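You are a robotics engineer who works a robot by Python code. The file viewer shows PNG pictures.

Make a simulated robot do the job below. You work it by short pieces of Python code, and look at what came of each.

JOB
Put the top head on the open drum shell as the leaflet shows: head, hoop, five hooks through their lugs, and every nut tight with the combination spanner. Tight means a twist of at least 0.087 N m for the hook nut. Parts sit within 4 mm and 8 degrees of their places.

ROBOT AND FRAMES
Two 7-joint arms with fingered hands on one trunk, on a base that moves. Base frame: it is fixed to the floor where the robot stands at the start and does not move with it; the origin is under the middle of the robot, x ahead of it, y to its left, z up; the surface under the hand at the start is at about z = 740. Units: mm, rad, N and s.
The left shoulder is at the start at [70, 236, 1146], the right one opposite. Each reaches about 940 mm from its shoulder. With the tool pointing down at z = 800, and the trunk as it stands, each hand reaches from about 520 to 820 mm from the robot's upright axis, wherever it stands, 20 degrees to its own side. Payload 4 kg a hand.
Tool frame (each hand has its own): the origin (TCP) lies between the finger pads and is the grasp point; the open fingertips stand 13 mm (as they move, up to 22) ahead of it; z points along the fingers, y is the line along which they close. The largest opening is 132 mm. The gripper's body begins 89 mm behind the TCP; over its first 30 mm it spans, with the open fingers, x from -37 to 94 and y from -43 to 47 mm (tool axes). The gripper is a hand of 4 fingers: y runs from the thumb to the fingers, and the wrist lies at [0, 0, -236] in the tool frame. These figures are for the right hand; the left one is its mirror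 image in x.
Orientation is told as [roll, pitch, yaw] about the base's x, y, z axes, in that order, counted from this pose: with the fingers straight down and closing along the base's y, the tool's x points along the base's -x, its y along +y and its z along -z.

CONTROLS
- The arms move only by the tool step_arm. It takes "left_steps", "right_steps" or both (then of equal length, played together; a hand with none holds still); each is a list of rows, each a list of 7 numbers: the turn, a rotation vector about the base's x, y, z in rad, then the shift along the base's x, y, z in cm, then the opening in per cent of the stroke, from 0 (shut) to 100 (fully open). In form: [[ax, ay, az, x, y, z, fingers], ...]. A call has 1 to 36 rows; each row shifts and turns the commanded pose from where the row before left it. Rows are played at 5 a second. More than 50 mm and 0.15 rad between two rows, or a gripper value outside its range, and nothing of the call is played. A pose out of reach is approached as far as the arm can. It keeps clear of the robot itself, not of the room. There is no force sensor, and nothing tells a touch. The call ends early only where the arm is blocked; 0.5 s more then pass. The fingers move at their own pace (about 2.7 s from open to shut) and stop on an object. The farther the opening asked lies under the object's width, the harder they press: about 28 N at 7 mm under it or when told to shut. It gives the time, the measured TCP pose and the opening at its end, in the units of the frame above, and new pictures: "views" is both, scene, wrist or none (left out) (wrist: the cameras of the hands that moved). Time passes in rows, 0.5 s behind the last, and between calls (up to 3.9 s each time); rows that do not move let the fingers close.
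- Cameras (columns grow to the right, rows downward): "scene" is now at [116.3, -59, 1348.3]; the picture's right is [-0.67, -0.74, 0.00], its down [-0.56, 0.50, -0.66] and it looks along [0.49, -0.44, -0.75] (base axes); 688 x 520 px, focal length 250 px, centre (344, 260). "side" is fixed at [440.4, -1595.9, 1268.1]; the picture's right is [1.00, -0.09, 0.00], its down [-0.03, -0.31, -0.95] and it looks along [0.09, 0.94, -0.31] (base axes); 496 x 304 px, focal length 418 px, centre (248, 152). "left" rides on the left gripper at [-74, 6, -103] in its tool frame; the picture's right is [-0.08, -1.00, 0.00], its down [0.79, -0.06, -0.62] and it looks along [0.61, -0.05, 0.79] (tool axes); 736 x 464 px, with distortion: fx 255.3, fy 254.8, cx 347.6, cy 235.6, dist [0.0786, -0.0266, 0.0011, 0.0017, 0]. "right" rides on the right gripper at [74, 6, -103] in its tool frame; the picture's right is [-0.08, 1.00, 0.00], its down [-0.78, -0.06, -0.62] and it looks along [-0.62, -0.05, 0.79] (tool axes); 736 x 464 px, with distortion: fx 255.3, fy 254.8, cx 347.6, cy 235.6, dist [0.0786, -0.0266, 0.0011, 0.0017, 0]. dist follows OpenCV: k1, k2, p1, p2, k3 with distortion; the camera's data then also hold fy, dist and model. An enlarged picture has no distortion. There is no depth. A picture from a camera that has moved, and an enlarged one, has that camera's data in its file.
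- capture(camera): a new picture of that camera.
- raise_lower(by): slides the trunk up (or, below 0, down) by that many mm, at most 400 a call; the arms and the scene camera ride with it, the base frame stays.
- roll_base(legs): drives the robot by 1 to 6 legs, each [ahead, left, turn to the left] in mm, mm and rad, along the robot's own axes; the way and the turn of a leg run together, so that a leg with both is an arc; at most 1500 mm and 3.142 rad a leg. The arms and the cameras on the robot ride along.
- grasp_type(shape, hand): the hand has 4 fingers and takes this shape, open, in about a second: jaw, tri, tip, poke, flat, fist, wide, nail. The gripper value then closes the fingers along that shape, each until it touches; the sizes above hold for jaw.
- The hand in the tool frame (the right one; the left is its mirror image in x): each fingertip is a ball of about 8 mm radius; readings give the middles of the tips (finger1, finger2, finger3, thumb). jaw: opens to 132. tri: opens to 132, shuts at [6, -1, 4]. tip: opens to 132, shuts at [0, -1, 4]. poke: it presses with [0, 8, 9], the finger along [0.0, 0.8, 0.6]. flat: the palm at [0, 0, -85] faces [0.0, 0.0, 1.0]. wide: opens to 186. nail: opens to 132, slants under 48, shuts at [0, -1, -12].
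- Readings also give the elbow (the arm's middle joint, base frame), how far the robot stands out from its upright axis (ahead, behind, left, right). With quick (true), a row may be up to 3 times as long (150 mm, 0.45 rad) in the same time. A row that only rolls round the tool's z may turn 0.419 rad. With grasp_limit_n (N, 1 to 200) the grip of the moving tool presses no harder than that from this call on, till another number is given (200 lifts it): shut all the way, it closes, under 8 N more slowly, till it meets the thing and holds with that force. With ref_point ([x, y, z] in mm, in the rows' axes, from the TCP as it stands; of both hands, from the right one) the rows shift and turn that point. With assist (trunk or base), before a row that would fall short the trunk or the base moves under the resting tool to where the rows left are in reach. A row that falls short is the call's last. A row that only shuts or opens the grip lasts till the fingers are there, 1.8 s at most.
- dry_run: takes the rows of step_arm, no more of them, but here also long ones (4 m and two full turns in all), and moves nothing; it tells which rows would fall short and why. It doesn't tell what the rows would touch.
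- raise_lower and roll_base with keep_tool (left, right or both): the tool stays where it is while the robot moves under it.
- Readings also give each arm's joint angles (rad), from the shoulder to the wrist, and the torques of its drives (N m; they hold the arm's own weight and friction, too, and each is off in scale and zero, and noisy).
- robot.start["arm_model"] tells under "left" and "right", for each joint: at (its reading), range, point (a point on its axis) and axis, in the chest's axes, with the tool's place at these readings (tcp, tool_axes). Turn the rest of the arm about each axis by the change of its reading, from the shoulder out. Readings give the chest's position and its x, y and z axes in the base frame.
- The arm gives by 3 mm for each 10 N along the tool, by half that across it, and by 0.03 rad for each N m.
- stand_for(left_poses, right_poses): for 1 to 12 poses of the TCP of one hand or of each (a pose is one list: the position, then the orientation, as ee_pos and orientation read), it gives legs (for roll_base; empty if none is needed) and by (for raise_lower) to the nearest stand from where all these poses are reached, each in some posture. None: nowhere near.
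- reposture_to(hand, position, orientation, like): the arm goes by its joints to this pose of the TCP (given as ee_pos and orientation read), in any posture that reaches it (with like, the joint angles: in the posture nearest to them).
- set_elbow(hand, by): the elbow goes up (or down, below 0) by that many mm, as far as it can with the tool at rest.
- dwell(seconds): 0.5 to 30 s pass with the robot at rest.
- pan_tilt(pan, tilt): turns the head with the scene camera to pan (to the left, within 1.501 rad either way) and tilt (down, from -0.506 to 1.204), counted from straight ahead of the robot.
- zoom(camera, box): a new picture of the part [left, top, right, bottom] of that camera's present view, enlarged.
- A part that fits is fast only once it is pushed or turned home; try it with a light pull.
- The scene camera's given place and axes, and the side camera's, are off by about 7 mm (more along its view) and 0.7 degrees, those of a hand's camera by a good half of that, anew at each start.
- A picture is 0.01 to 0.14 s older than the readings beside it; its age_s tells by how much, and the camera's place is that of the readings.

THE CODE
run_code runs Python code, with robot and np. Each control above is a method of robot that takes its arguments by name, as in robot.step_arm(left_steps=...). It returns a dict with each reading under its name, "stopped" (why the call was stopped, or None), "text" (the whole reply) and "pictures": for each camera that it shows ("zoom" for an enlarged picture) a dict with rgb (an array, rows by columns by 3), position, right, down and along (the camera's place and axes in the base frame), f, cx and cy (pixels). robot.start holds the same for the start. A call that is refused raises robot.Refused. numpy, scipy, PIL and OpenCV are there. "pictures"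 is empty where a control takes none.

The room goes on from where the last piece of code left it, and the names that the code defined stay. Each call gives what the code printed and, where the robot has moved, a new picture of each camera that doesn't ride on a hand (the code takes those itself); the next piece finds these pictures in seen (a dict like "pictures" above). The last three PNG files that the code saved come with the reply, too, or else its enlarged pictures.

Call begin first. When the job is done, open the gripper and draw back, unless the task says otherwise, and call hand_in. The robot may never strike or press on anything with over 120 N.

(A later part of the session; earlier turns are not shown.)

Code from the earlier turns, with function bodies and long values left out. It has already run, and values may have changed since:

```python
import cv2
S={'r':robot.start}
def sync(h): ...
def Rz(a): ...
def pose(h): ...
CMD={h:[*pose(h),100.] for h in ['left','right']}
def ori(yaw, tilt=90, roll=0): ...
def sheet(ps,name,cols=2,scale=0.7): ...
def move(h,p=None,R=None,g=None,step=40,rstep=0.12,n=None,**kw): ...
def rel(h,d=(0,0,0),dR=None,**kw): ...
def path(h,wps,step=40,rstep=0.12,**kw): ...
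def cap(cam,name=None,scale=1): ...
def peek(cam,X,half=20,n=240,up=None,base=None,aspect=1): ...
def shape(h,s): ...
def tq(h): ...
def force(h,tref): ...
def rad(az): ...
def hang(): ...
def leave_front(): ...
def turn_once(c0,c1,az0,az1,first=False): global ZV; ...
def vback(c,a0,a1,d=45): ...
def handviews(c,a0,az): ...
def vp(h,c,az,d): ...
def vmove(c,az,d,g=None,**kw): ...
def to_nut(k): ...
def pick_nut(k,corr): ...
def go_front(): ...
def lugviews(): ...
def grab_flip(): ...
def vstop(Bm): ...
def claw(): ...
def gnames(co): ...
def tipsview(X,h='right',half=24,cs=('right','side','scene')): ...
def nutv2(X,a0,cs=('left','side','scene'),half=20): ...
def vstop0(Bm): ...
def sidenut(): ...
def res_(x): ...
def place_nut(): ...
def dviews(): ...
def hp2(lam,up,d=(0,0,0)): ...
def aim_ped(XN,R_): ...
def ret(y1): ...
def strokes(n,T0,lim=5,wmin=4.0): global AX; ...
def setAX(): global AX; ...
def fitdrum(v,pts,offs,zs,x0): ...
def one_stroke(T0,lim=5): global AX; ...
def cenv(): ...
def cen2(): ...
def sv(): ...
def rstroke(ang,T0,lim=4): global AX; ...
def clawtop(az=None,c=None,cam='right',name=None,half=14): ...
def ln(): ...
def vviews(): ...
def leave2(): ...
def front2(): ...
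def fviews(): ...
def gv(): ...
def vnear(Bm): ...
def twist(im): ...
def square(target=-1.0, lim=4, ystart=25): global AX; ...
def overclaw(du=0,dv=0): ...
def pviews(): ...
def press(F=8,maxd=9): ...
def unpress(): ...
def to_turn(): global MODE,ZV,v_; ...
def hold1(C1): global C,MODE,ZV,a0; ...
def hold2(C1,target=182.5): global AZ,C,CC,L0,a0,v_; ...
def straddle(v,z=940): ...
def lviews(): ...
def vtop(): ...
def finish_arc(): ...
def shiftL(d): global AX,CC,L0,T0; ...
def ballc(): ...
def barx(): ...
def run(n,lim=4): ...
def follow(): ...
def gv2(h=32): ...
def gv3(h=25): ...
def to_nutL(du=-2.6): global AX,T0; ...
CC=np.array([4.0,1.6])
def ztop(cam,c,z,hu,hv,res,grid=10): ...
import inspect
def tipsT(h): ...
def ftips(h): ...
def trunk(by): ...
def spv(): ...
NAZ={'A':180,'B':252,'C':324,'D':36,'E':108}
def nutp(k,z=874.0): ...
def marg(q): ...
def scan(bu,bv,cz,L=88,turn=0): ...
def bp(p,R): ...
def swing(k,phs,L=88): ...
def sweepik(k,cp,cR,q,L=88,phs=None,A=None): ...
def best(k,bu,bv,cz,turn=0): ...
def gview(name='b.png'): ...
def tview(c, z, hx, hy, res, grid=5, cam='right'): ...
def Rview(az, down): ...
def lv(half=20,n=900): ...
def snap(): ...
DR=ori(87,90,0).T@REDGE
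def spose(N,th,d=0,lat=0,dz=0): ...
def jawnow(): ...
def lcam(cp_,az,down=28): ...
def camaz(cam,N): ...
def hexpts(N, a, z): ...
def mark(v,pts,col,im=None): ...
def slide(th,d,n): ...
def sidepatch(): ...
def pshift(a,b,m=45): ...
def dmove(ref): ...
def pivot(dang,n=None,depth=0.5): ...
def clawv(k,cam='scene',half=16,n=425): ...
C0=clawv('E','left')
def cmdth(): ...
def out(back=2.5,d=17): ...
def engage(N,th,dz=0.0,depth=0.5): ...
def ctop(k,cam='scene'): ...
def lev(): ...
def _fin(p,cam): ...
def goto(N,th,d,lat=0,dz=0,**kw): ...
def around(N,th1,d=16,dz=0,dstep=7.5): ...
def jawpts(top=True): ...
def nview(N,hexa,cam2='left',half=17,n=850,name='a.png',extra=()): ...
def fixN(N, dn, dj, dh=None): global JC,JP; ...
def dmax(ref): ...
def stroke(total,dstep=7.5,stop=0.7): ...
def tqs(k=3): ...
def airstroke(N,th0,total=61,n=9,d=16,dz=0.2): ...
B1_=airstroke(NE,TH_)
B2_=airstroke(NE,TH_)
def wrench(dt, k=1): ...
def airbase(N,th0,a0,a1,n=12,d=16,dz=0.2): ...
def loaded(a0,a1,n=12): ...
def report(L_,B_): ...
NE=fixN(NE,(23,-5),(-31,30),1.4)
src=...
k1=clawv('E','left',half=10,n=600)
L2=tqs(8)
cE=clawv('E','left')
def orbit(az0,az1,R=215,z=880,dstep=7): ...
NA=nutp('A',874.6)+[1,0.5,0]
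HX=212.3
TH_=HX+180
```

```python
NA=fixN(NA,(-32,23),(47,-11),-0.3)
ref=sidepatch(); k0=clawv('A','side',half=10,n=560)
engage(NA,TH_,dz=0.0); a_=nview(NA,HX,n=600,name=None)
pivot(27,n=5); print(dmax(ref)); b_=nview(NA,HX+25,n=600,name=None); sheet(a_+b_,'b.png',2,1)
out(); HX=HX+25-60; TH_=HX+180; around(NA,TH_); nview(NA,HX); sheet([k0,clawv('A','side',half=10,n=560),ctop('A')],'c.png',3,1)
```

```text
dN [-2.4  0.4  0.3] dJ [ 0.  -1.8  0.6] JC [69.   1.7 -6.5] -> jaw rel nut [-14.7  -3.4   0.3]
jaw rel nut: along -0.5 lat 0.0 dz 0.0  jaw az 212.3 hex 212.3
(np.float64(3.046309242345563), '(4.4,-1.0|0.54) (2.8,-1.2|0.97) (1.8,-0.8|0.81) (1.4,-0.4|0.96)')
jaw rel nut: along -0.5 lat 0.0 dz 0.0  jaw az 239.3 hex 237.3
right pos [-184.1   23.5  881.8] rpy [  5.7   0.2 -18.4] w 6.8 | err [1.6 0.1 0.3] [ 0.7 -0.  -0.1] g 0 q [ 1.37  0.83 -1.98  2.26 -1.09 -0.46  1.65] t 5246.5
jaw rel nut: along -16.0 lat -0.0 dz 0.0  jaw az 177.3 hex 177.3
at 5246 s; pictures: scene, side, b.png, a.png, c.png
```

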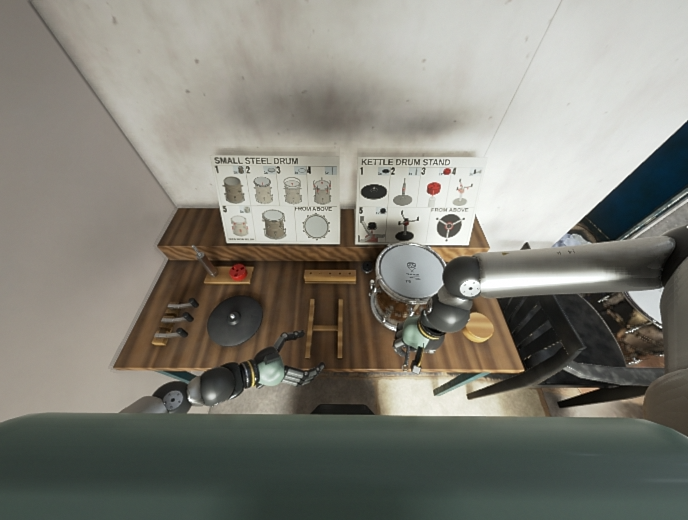

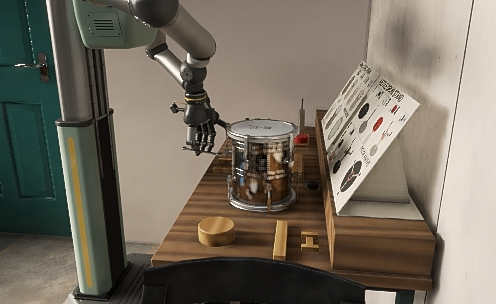

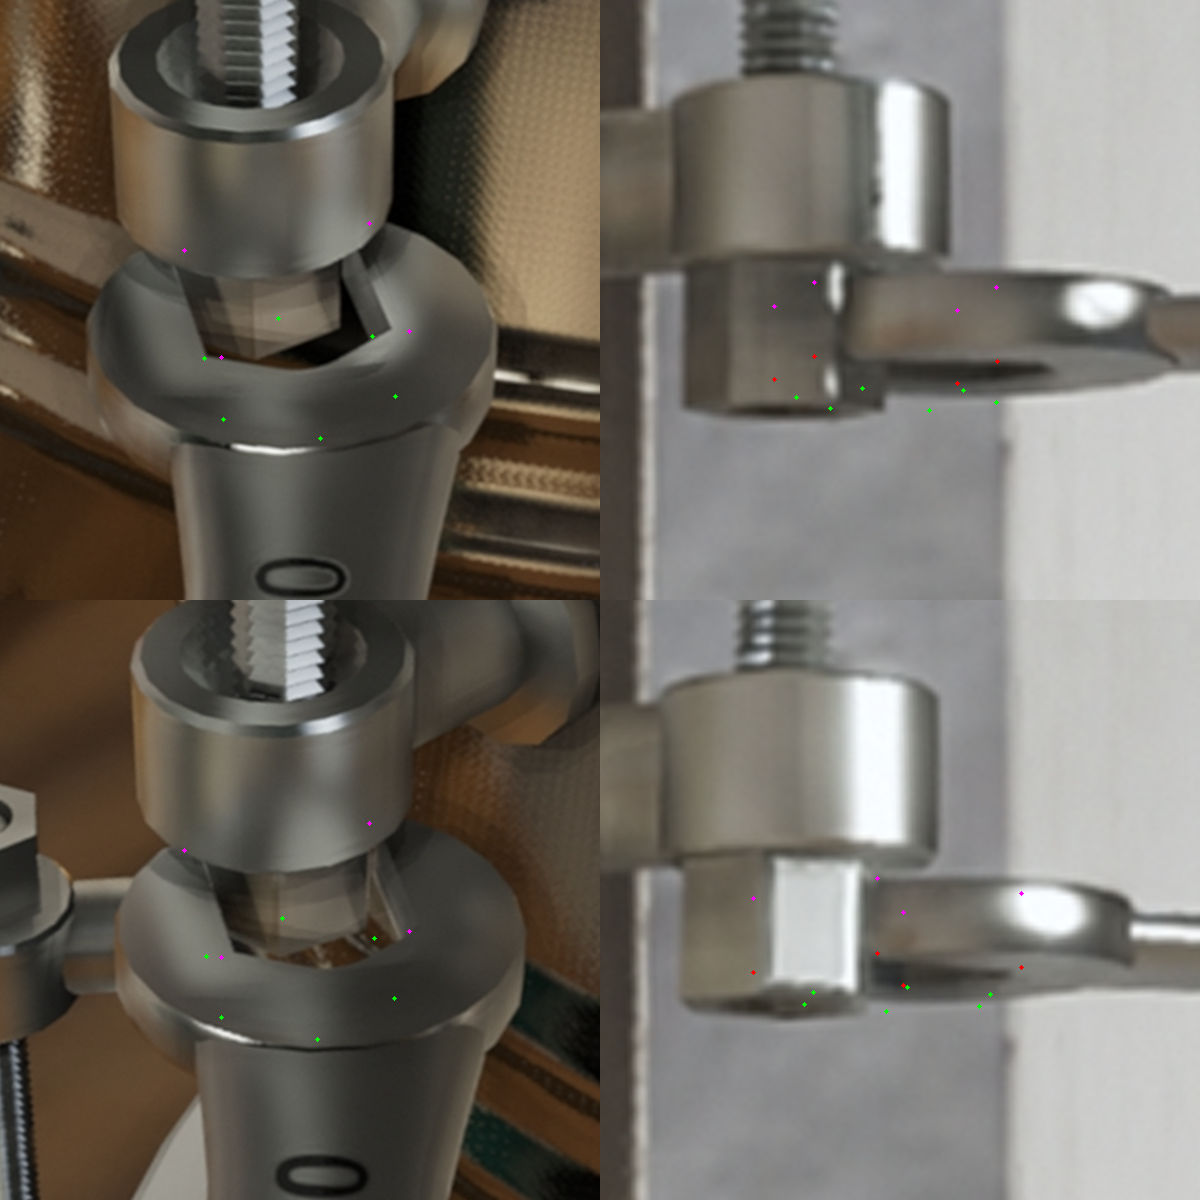

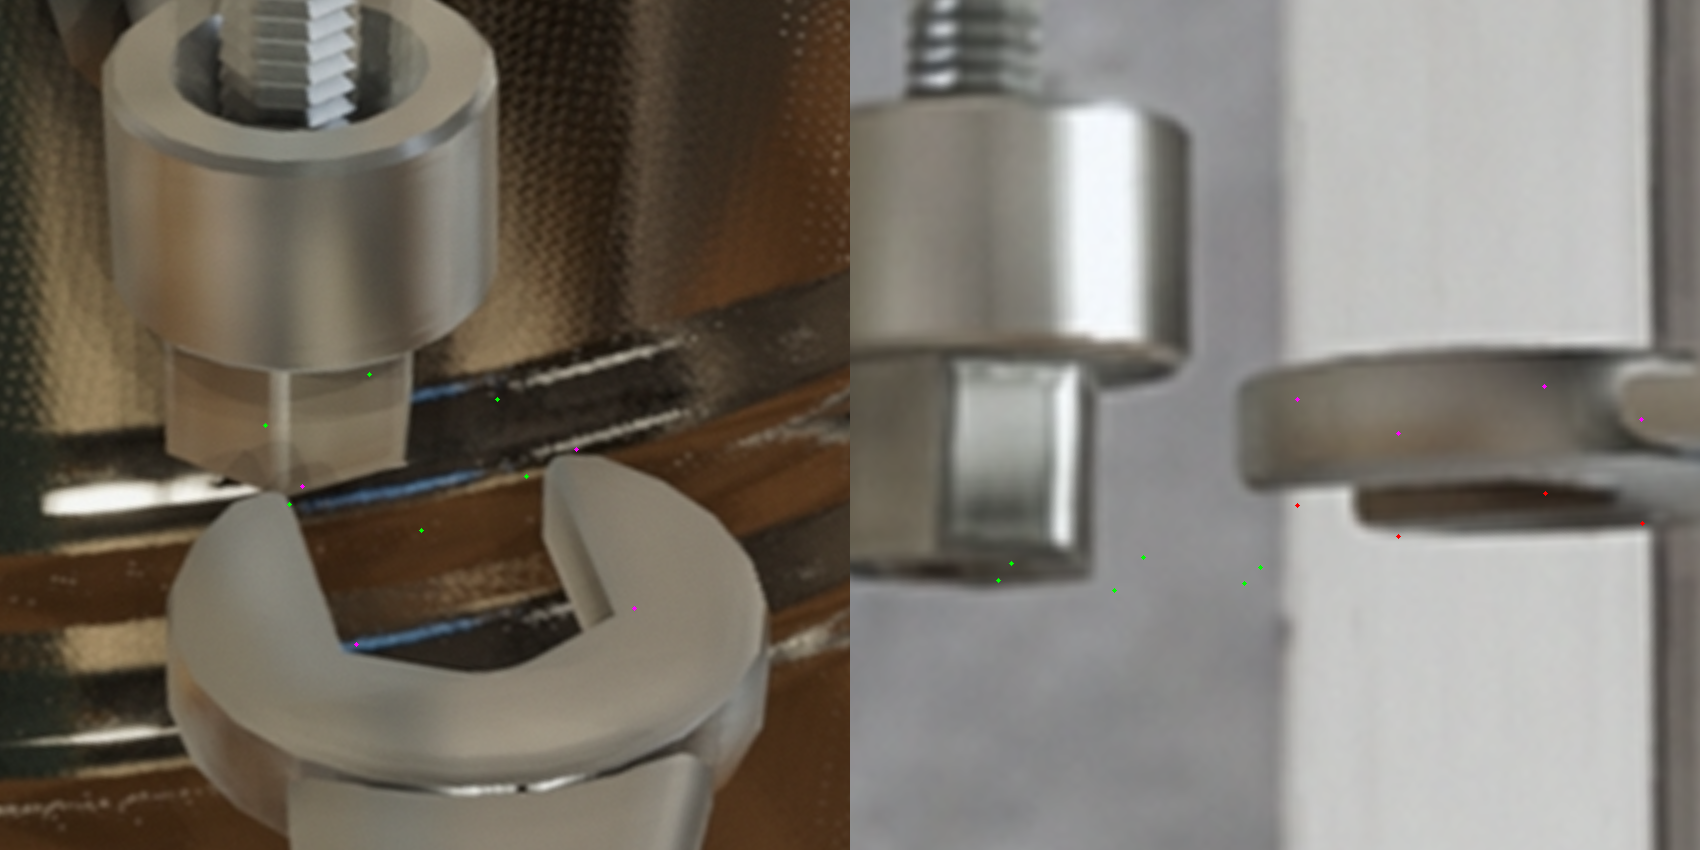

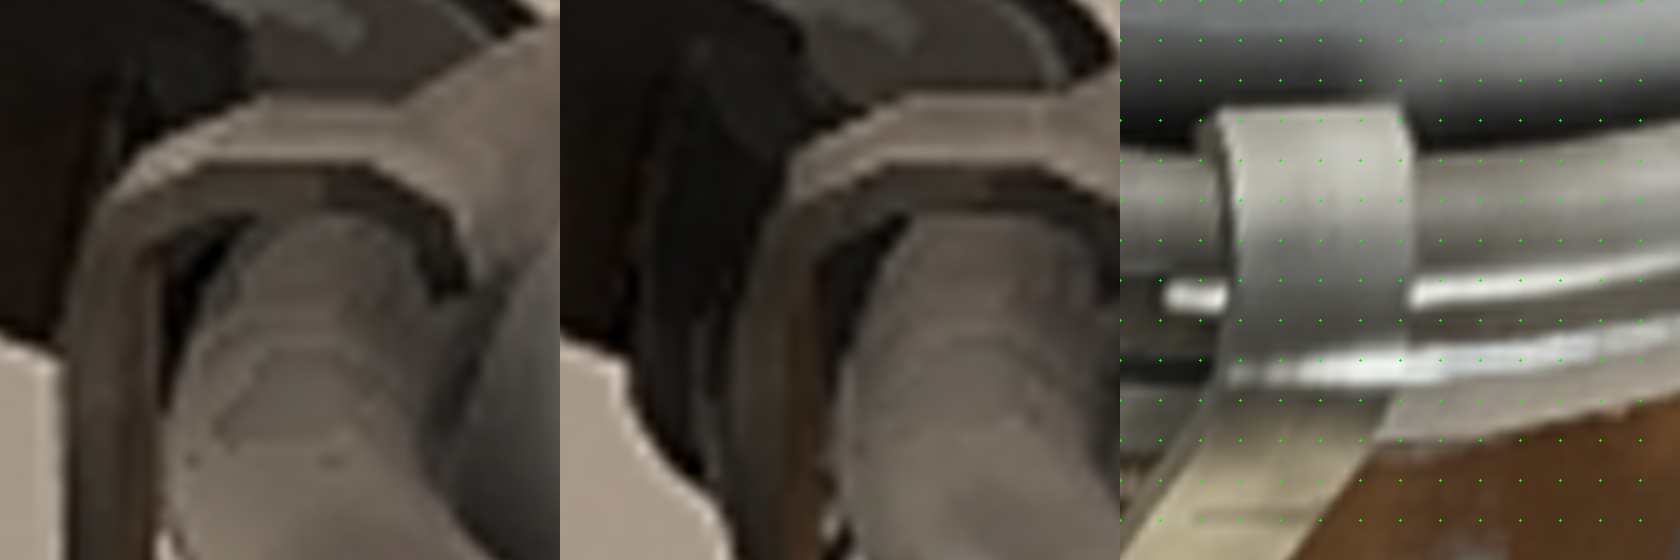

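```python
def engage(N,th,dz=0.0,depth=0.5,amp=0.8):
    ref=sidepatch(); goto(N,th,12,dz=dz,n=2)
    path('right',[(*spose(N,th,11.3-0.4*i,amp*(-1)**i,dz),None,2) for i in range(10)]+[(*spose(N,th,7,0,dz),None,1)],q=True)
    m,s=dmax(ref)
    if m>1.0: print('halfway: drum moved',s); goto(N,th,16,dz=dz,n=3); return False
    path('right',[(*spose(N,th,7-(7-depth)*(i+1)/5,0.3*(-1)**i*(i<4),dz),None,1) for i in range(5)],q=True)
    m,s=dmax(ref); print('in:',s); return m<1.5
NA=fixN(NA,(-108,-25),(-17,6),-0.5); HX=162.; TH_=HX+180
around(NA,TH_,d=14); nview(NA,HX)
```

```text
dN [ 3.9  3.7 -0.8] dJ [ 0.   0.7 -0.3] JC [69.   2.4 -6.9] -> jaw rel nut [-19.5  -3.2   0.5]
right pos [-171.6   47.   881.2] rpy [  5.    0.2 -33.6] w 6.8 | err [0.3 0.3 0.2] [ 0.2  0.2 -0. ] g 0 q [ 1.38  0.73 -1.96  2.22 -1.14 -0.46  2.  ] t 5247.5
jaw rel nut: along -14.0 lat -0.0 dz 0.0  jaw az 162.0 hex 162.0
at 5247 s; pictures: scene, side, a.png
```

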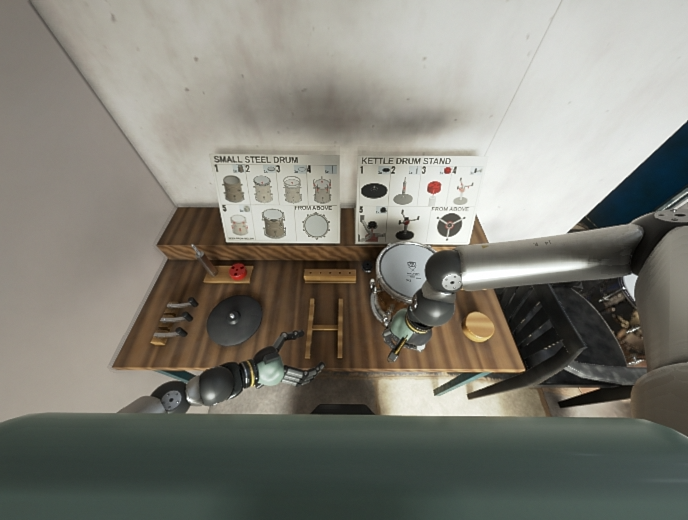

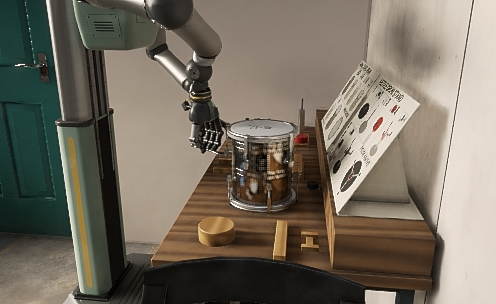

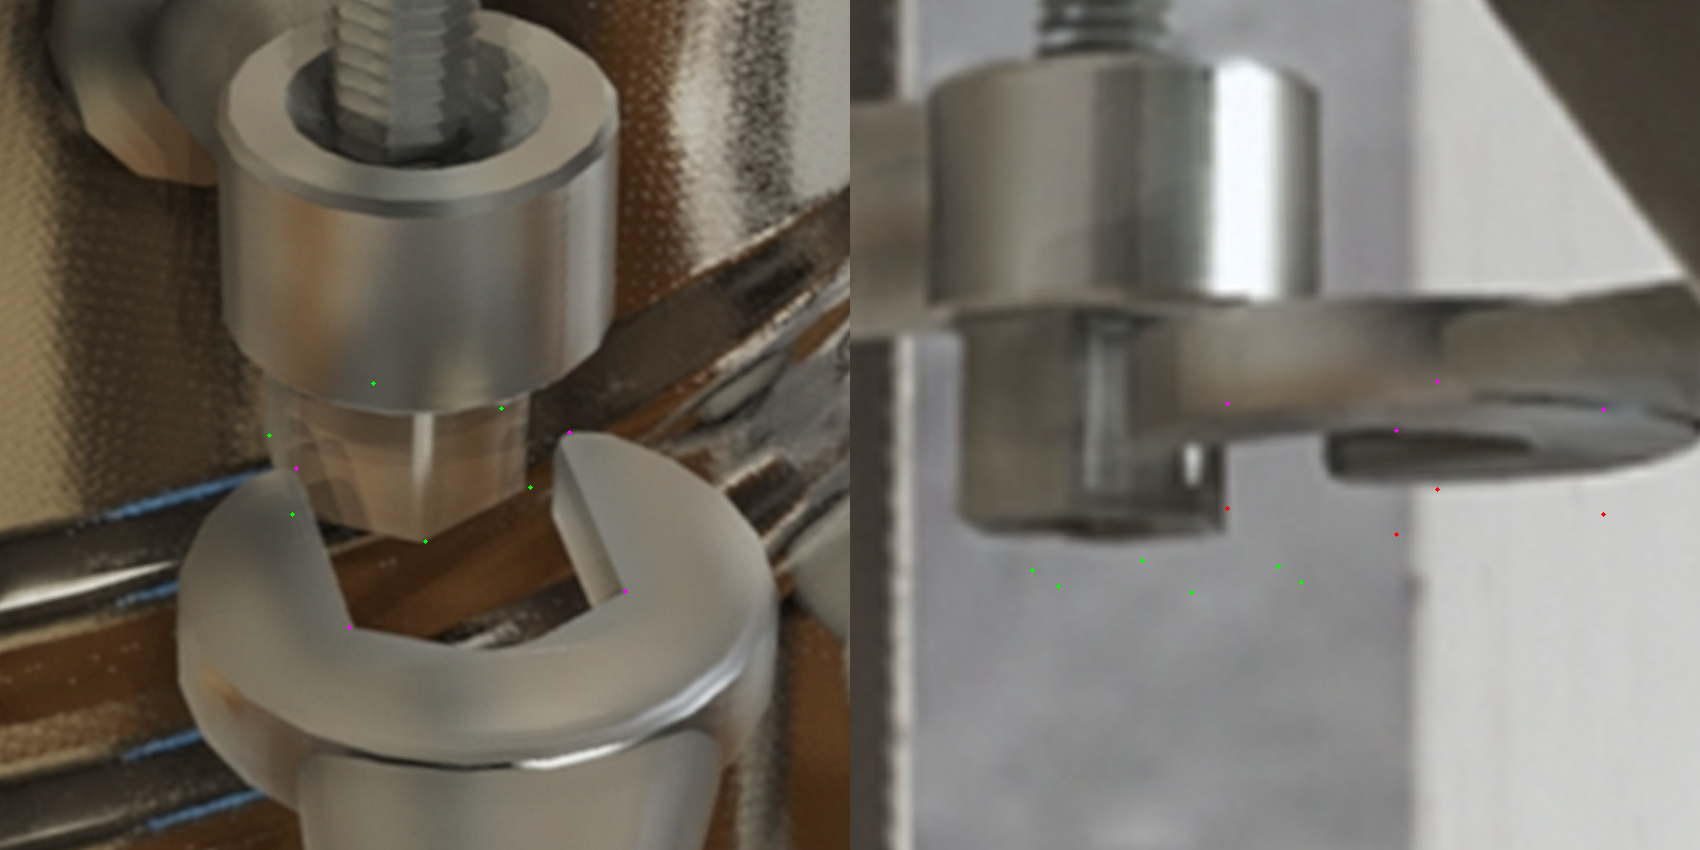

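```python
CC=np.array([7.0,4.5]); NAZ={k:v-1.3 for k,v in NAZ.items()}
NA=fixN(NA,(-3,0),(0,0),-0.3)
ok=engage(NA,TH_); a_=nview(NA,HX,n=600,name=None); print(ok)
if ok:
    ref=sidepatch(); pivot(38,n=7); print(dmax(ref)); b_=nview(NA,HX+36,n=600,name=None); sheet(a_+b_+[ctop('A'),clawv('A','side',half=12,n=600)],'b.png',3,1)
else: sheet(a_,'b.png',2,1)
```

```text
dN [ 0.4 -0.1 -0.3] dJ [-0. -0.  0.] JC [69.   2.4 -6.9] -> jaw rel nut [-14.4  -0.    0.3]
in: (0.2,0.0|0.59) (0.0,0.0|1.00) (0.0,0.0|1.00) (0.0,0.0|1.00)
jaw rel nut: along -0.5 lat -0.0 dz 0.0  jaw az 162.0 hex 162.0
True
(np.float64(0.0), '(-0.4,0.0|0.59) (0.0,0.0|0.99) (0.0,0.0|0.99) (0.0,0.0|0.99)')
jaw rel nut: along -0.5 lat -0.0 dz 0.0  jaw az 200.0 hex 198.0
at 5256 s; pictures: scene, side, b.png
```

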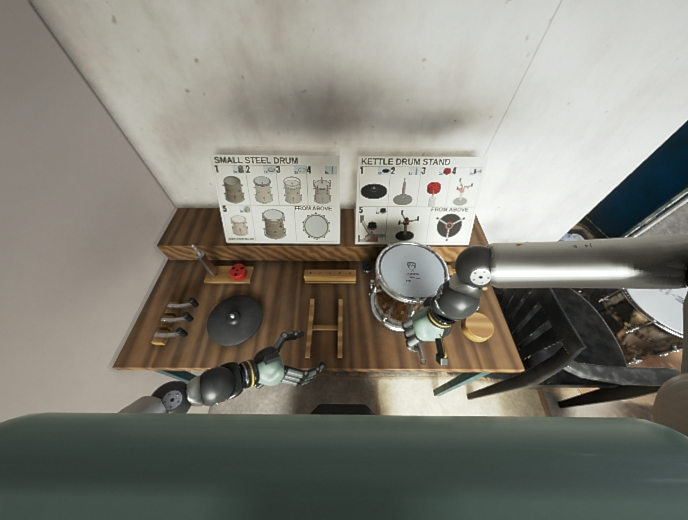

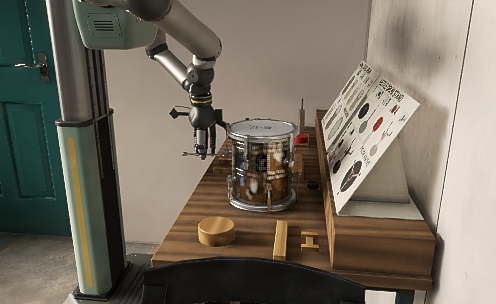

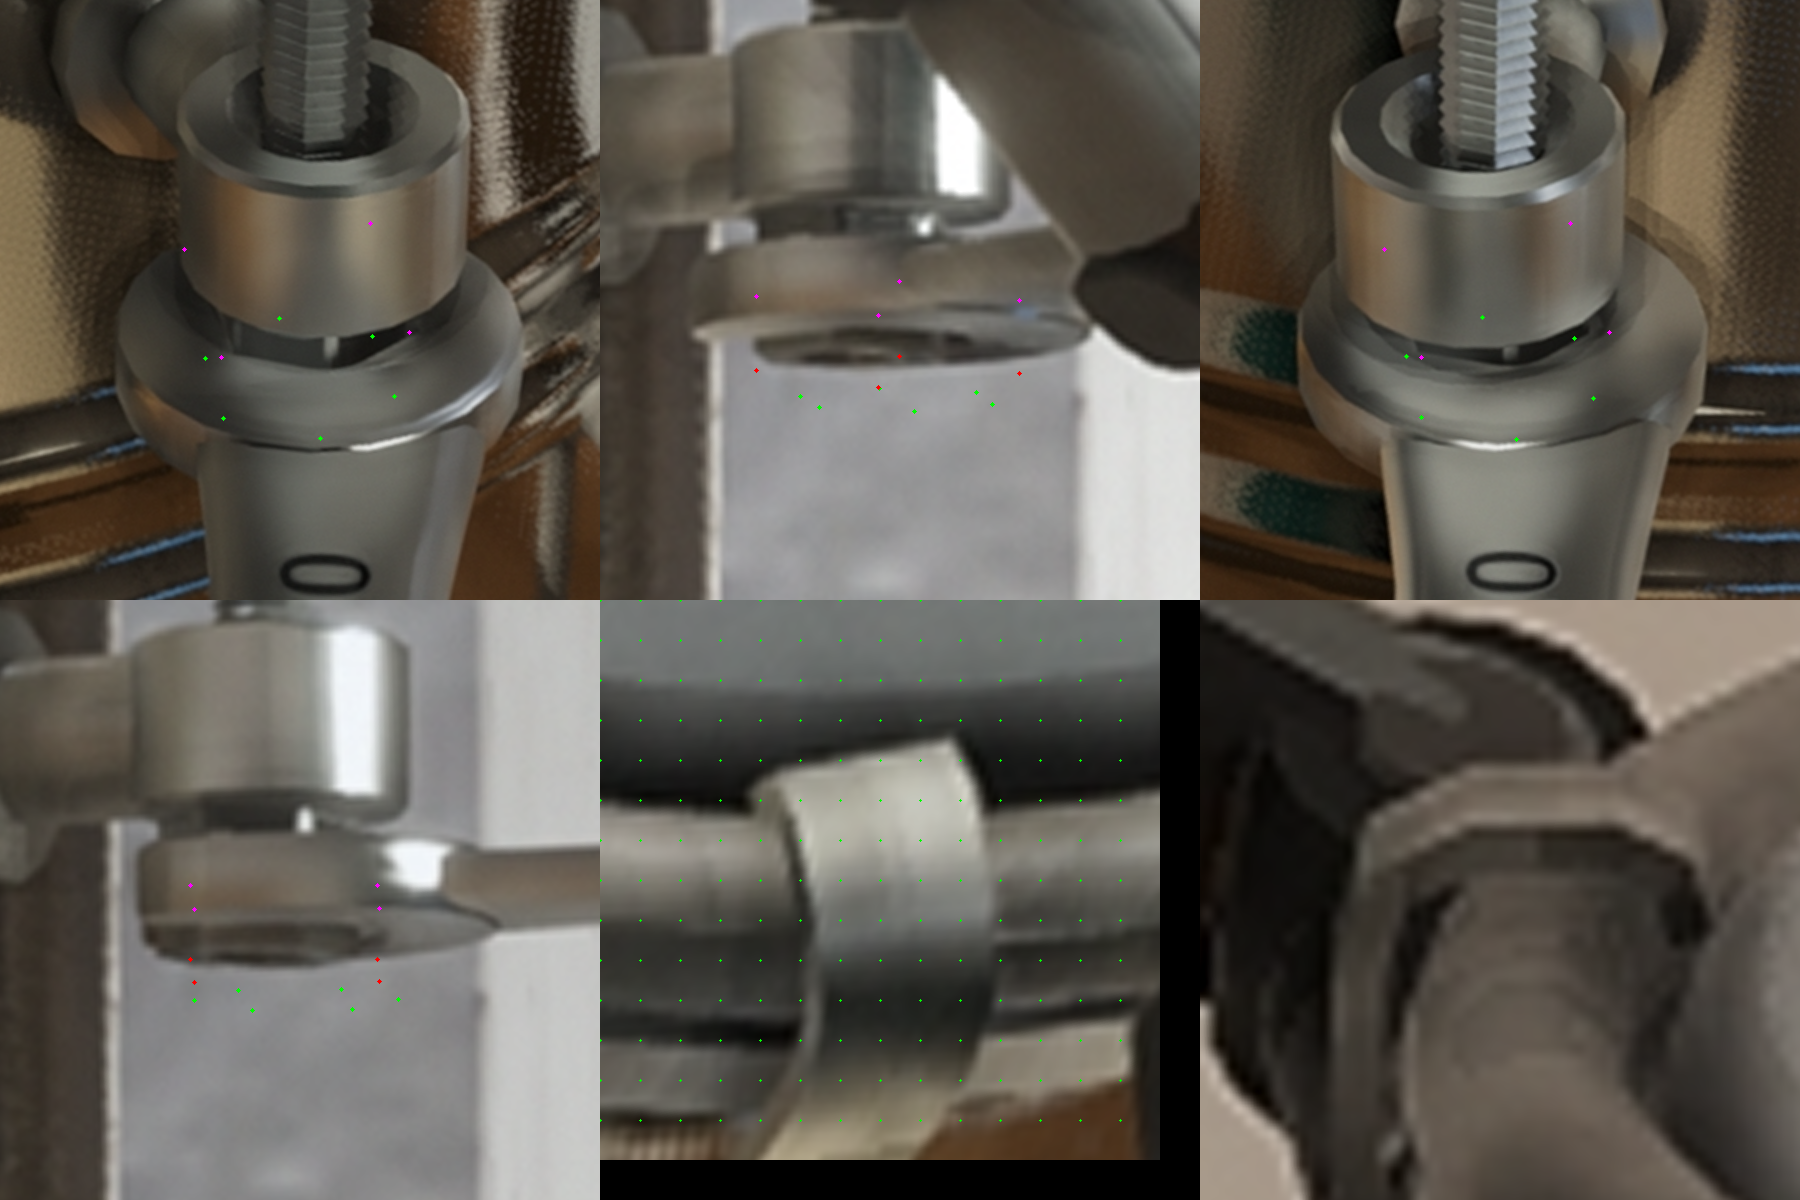

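```python
pivot(-16,n=4); ct=ctop('A')
sync('left'); move('left',[-190,300,960],step=25,q=True); shape('left','poke'); print(S['r']['left_fingertips'],S['r']['left_grip_width'])
move('left',[-60,230,1060],Rview(255,50),step=25,rstep=0.1,q=True); move('left',[-10,90,1040],Rview(225,50),step=25,rstep=0.1)
print(ftips('left').round(1))
sheet([ct,peek('side',[-20,60,1050],130,560),cv2.resize(cap('left')['rgb'],(888,560))[:,100:800]],'a.png',3,1)
```

```text
[[-23.2, 9.1, -31.6], [0.3, 11.1, -30.5], [23.1, 9.3, -32.7], [0.3, 3.0, 4.1]] 0.0
left pos [ -11.8   89.6 1038.4] rpy [ 0.1 40.  44.8] w 0.0 | err [-1.8 -0.4 -1.6] [ 0.   0.1 -0.3] g 100 q [ 1.54  0.04 -1.73  1.02 -1.25  0.74 -1.31] t 5266.0
[[   8.9  124.7 1048.7]
 [  -4.4  112.6 1064.1]
 [ -16.5   99.7 1079.1]
 [ -13.3   87.7 1035.3]]
at 5266 s; pictures: scene, side
```

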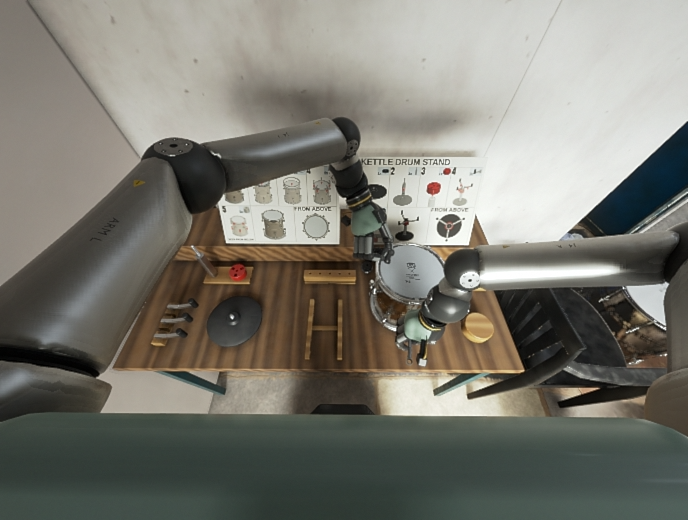

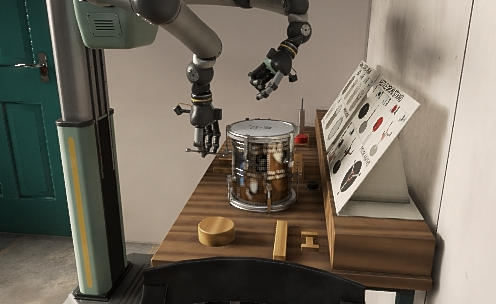

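```python
def Rpress(az,down=53,roll=15):
    R_=Rview(az,down)
    for s in (1,-1):
        Rr=R_@Rz(s*roll)
        if Rr[2,1]<0: return Rr      # +y (finger side) a little lower, so the thumb's ball, not its nail, is lowest
TB=np.array([0.3,3,4.1])
def ppose(X,R_): return np.array(X,float)-R_@TB,R_
XA=np.r_[CC,964.4]+rad(NAZ['A'])*99.0; RPA=Rpress(222)
move('left',*ppose(XA+rad(42)*25+[0,0,30],RPA),step=15,rstep=0.08)
sheet([ct,peek('side',XA+[0,0,40],70,560),peek('scene',XA+[0,0,20],60,560),peek('left',XA+[0,0,10],35,560)],'a.png',2,1)
```

```text
left pos [-71.1  21.5 997.4] rpy [-10.8  35.6  23.5] w 0.0 | err [-1.3 -1.2 -0.6] [ 0.1  0.2 -0.1] g 100 q [ 1.48 -0.06 -1.75  1.13 -1.12  0.59 -1.4 ] t 5268.4
at 5268 s; pictures: scene, side, a.png
```

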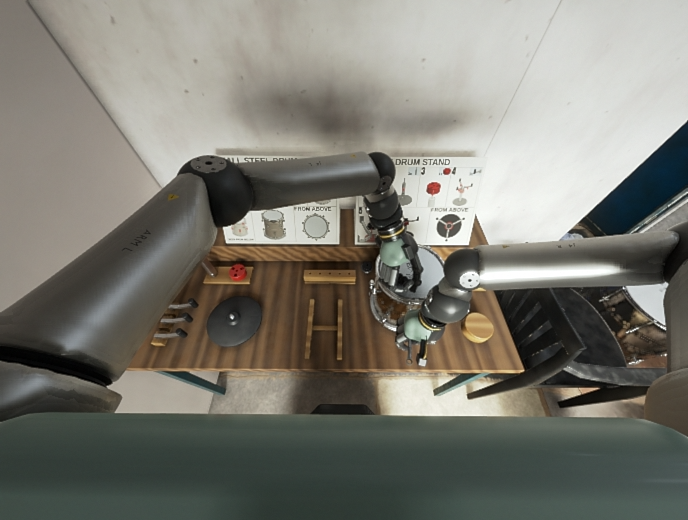

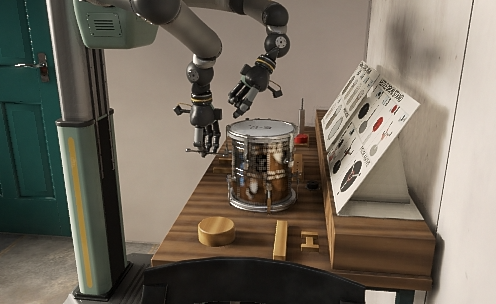

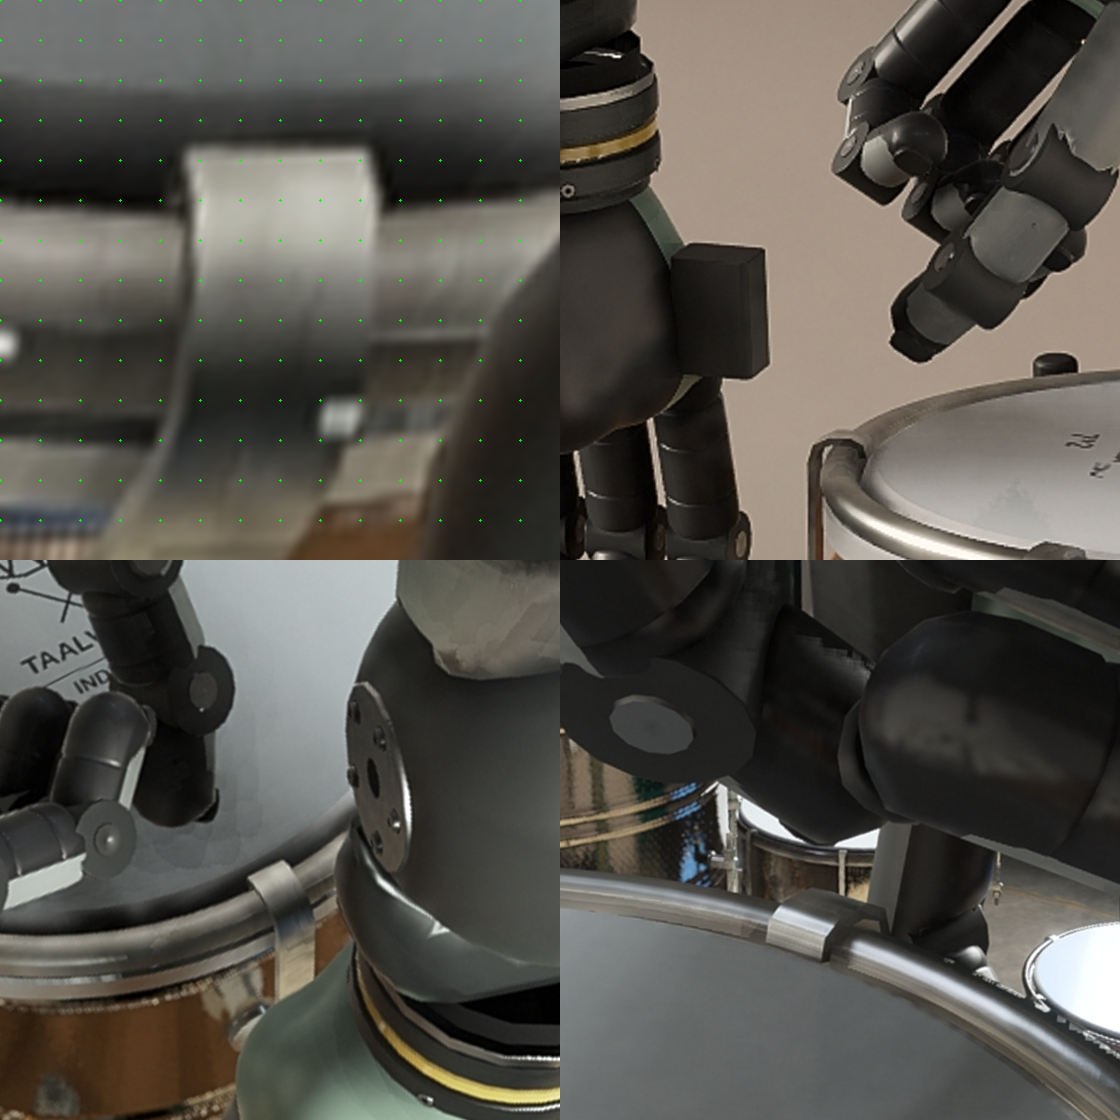

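```python
move('left',*ppose(XA+[2.3,1.2,13],RPA),step=6)
def pv(X): sheet([peek('side',X+[0,0,6],18,560),peek('scene',X+[0,0,4],18,560),peek('left',X+[0,0,4],18,560),peek('side',X+[0,0,40],70,560)],'a.png',2,1)
pv(XA)
```

```text
left pos [-87.3   6.7 981.8] rpy [-11.   35.8  23.5] w 0.0 | err [-1.1 -0.4  0.8] [-0.1  0.2 -0. ] g 100 q [ 1.44 -0.09 -1.75  1.13 -1.09  0.55 -1.37] t 5269.9
at 5270 s; pictures: scene, side, a.png
```

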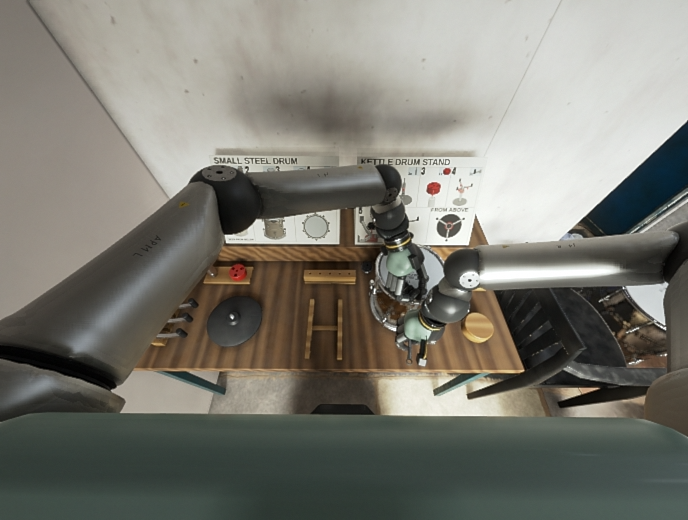

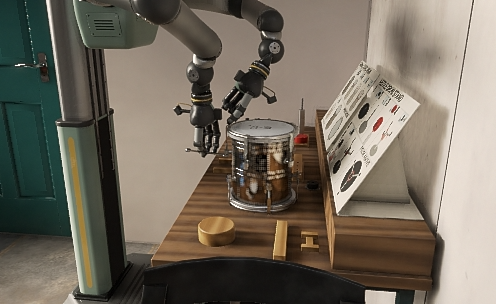

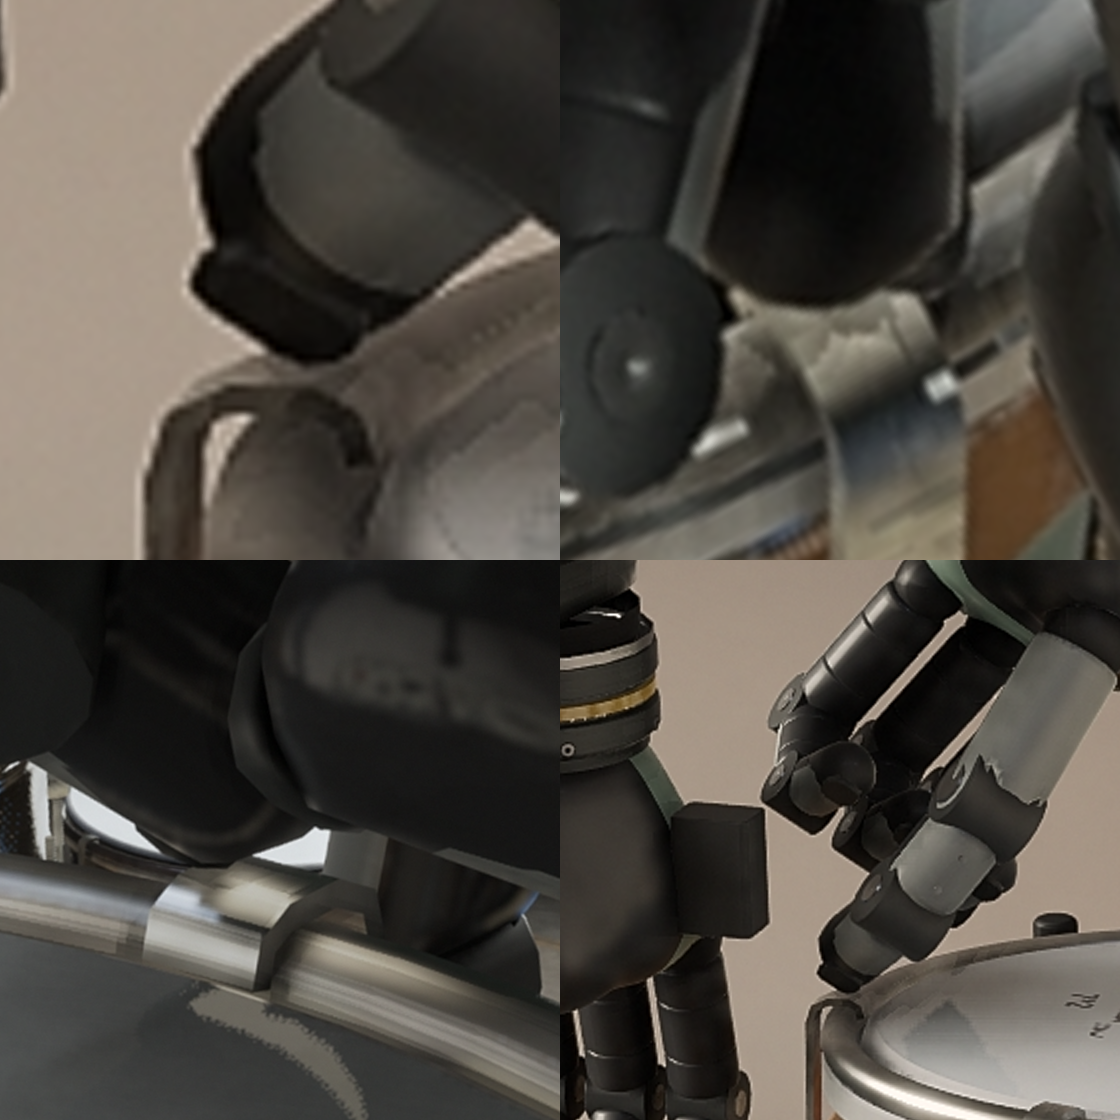

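```python
def lpress(F=9,maxd=11):
    t1=tq('left'); z0=CMD['left'][0][2]
    while z0-CMD['left'][0][2]<maxd:
        rel('left',[0,0,-1],n=1,q=True); f=force('left',t1); print('%.1f f %.1f'%(pose('left')[0][2],f[2]),end=' | ')
        if f[2]>F-1.3: break
    print()
rel('left',[-3,1.2,0],n=2,q=True); rel('left',[0,0,-2],n=1,q=True); lpress()
pv(XA); print((cmdth()+180)%360)
```

```text
980.9 f 1.8 | 980.9 f 3.7 | 981.0 f 3.6 | 981.1 f 9.1 | 
184.0
at 5273 s; pictures: scene, side, a.png
```

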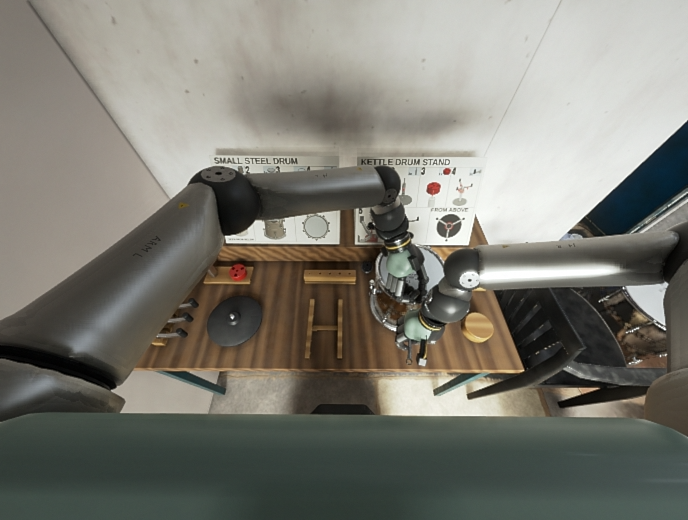

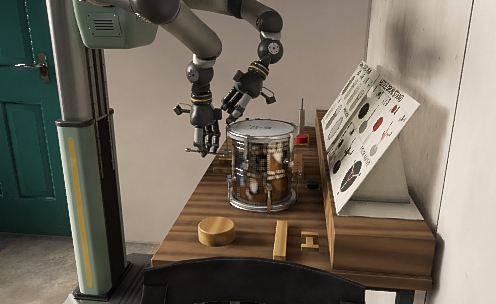

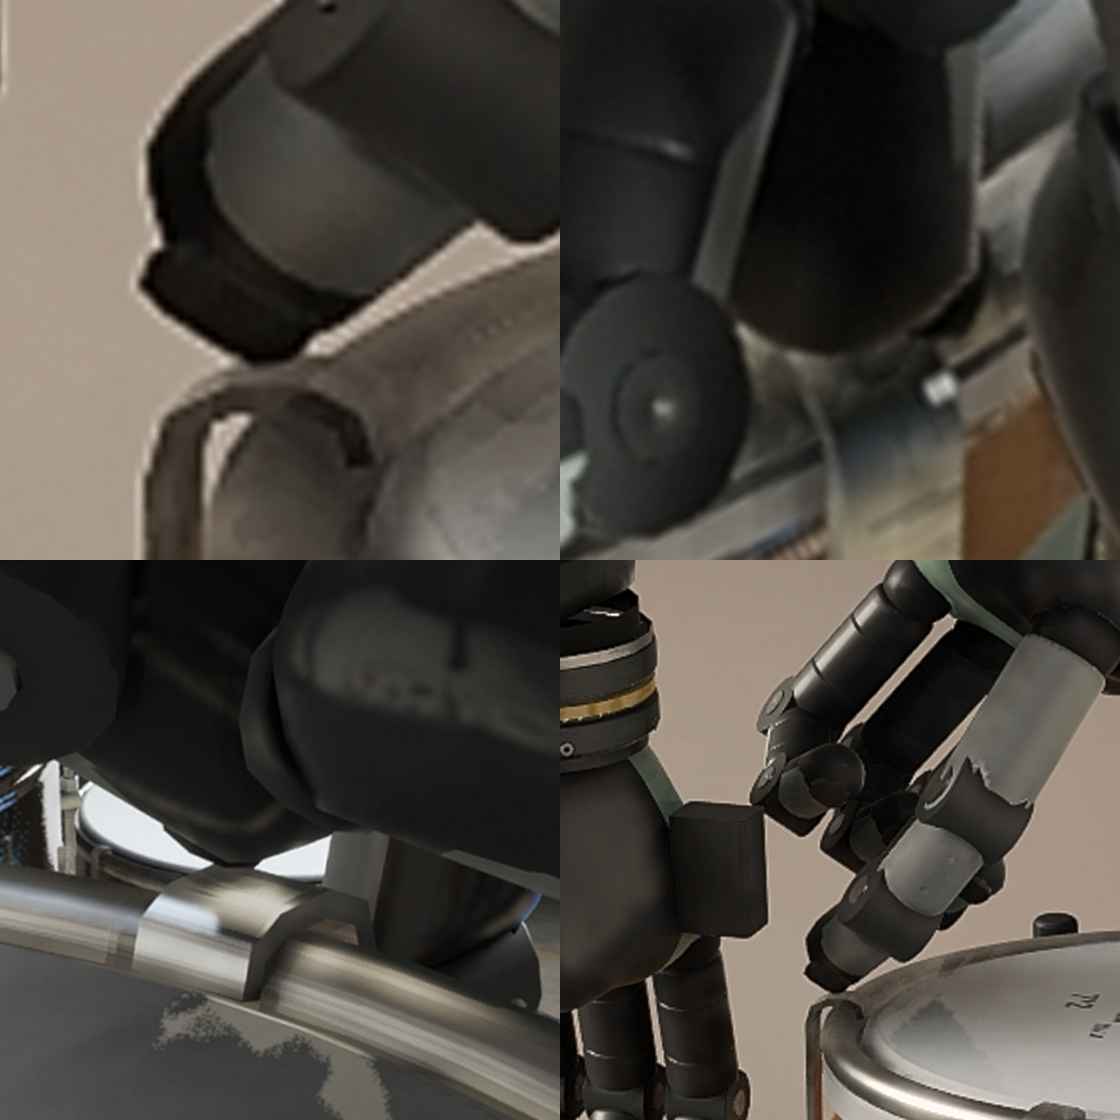

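```python
k0=peek('left',XA,12,560)['rgb']; ref=sidepatch()
pivot(54,n=9); print(dmax(ref)); k1=peek('left',XA,12,560)['rgb']; k2=peek('side',XA+[0,0,40],70,560)['rgb']
out(); HX=178.; TH_=HX+180-2
HX=176.; TH_=HX+180; around(NA,TH_,d=14); nview(NA,HX,cam2='side'); sheet([k0,k1,k2],'c.png',3,1)
```

```text
(np.float64(0.0), '(-0.2,0.4|0.69) (0.0,0.0|0.99) (0.0,0.0|0.94) (0.0,0.0|0.99)')
right pos [-177.7   27.8  881. ] rpy [  5.3   0.1 -19.6] w 6.9 | err [ 1.5 -0.2  0.3] [ 0.3 -0.  -0. ] g 0 q [ 1.35  0.81 -1.96  2.23 -1.11 -0.46  1.67] t 5280.5
jaw rel nut: along -14.0 lat -0.0 dz 0.0  jaw az 176.0 hex 176.0
at 5280 s; pictures: scene, side, a.png, c.png
```

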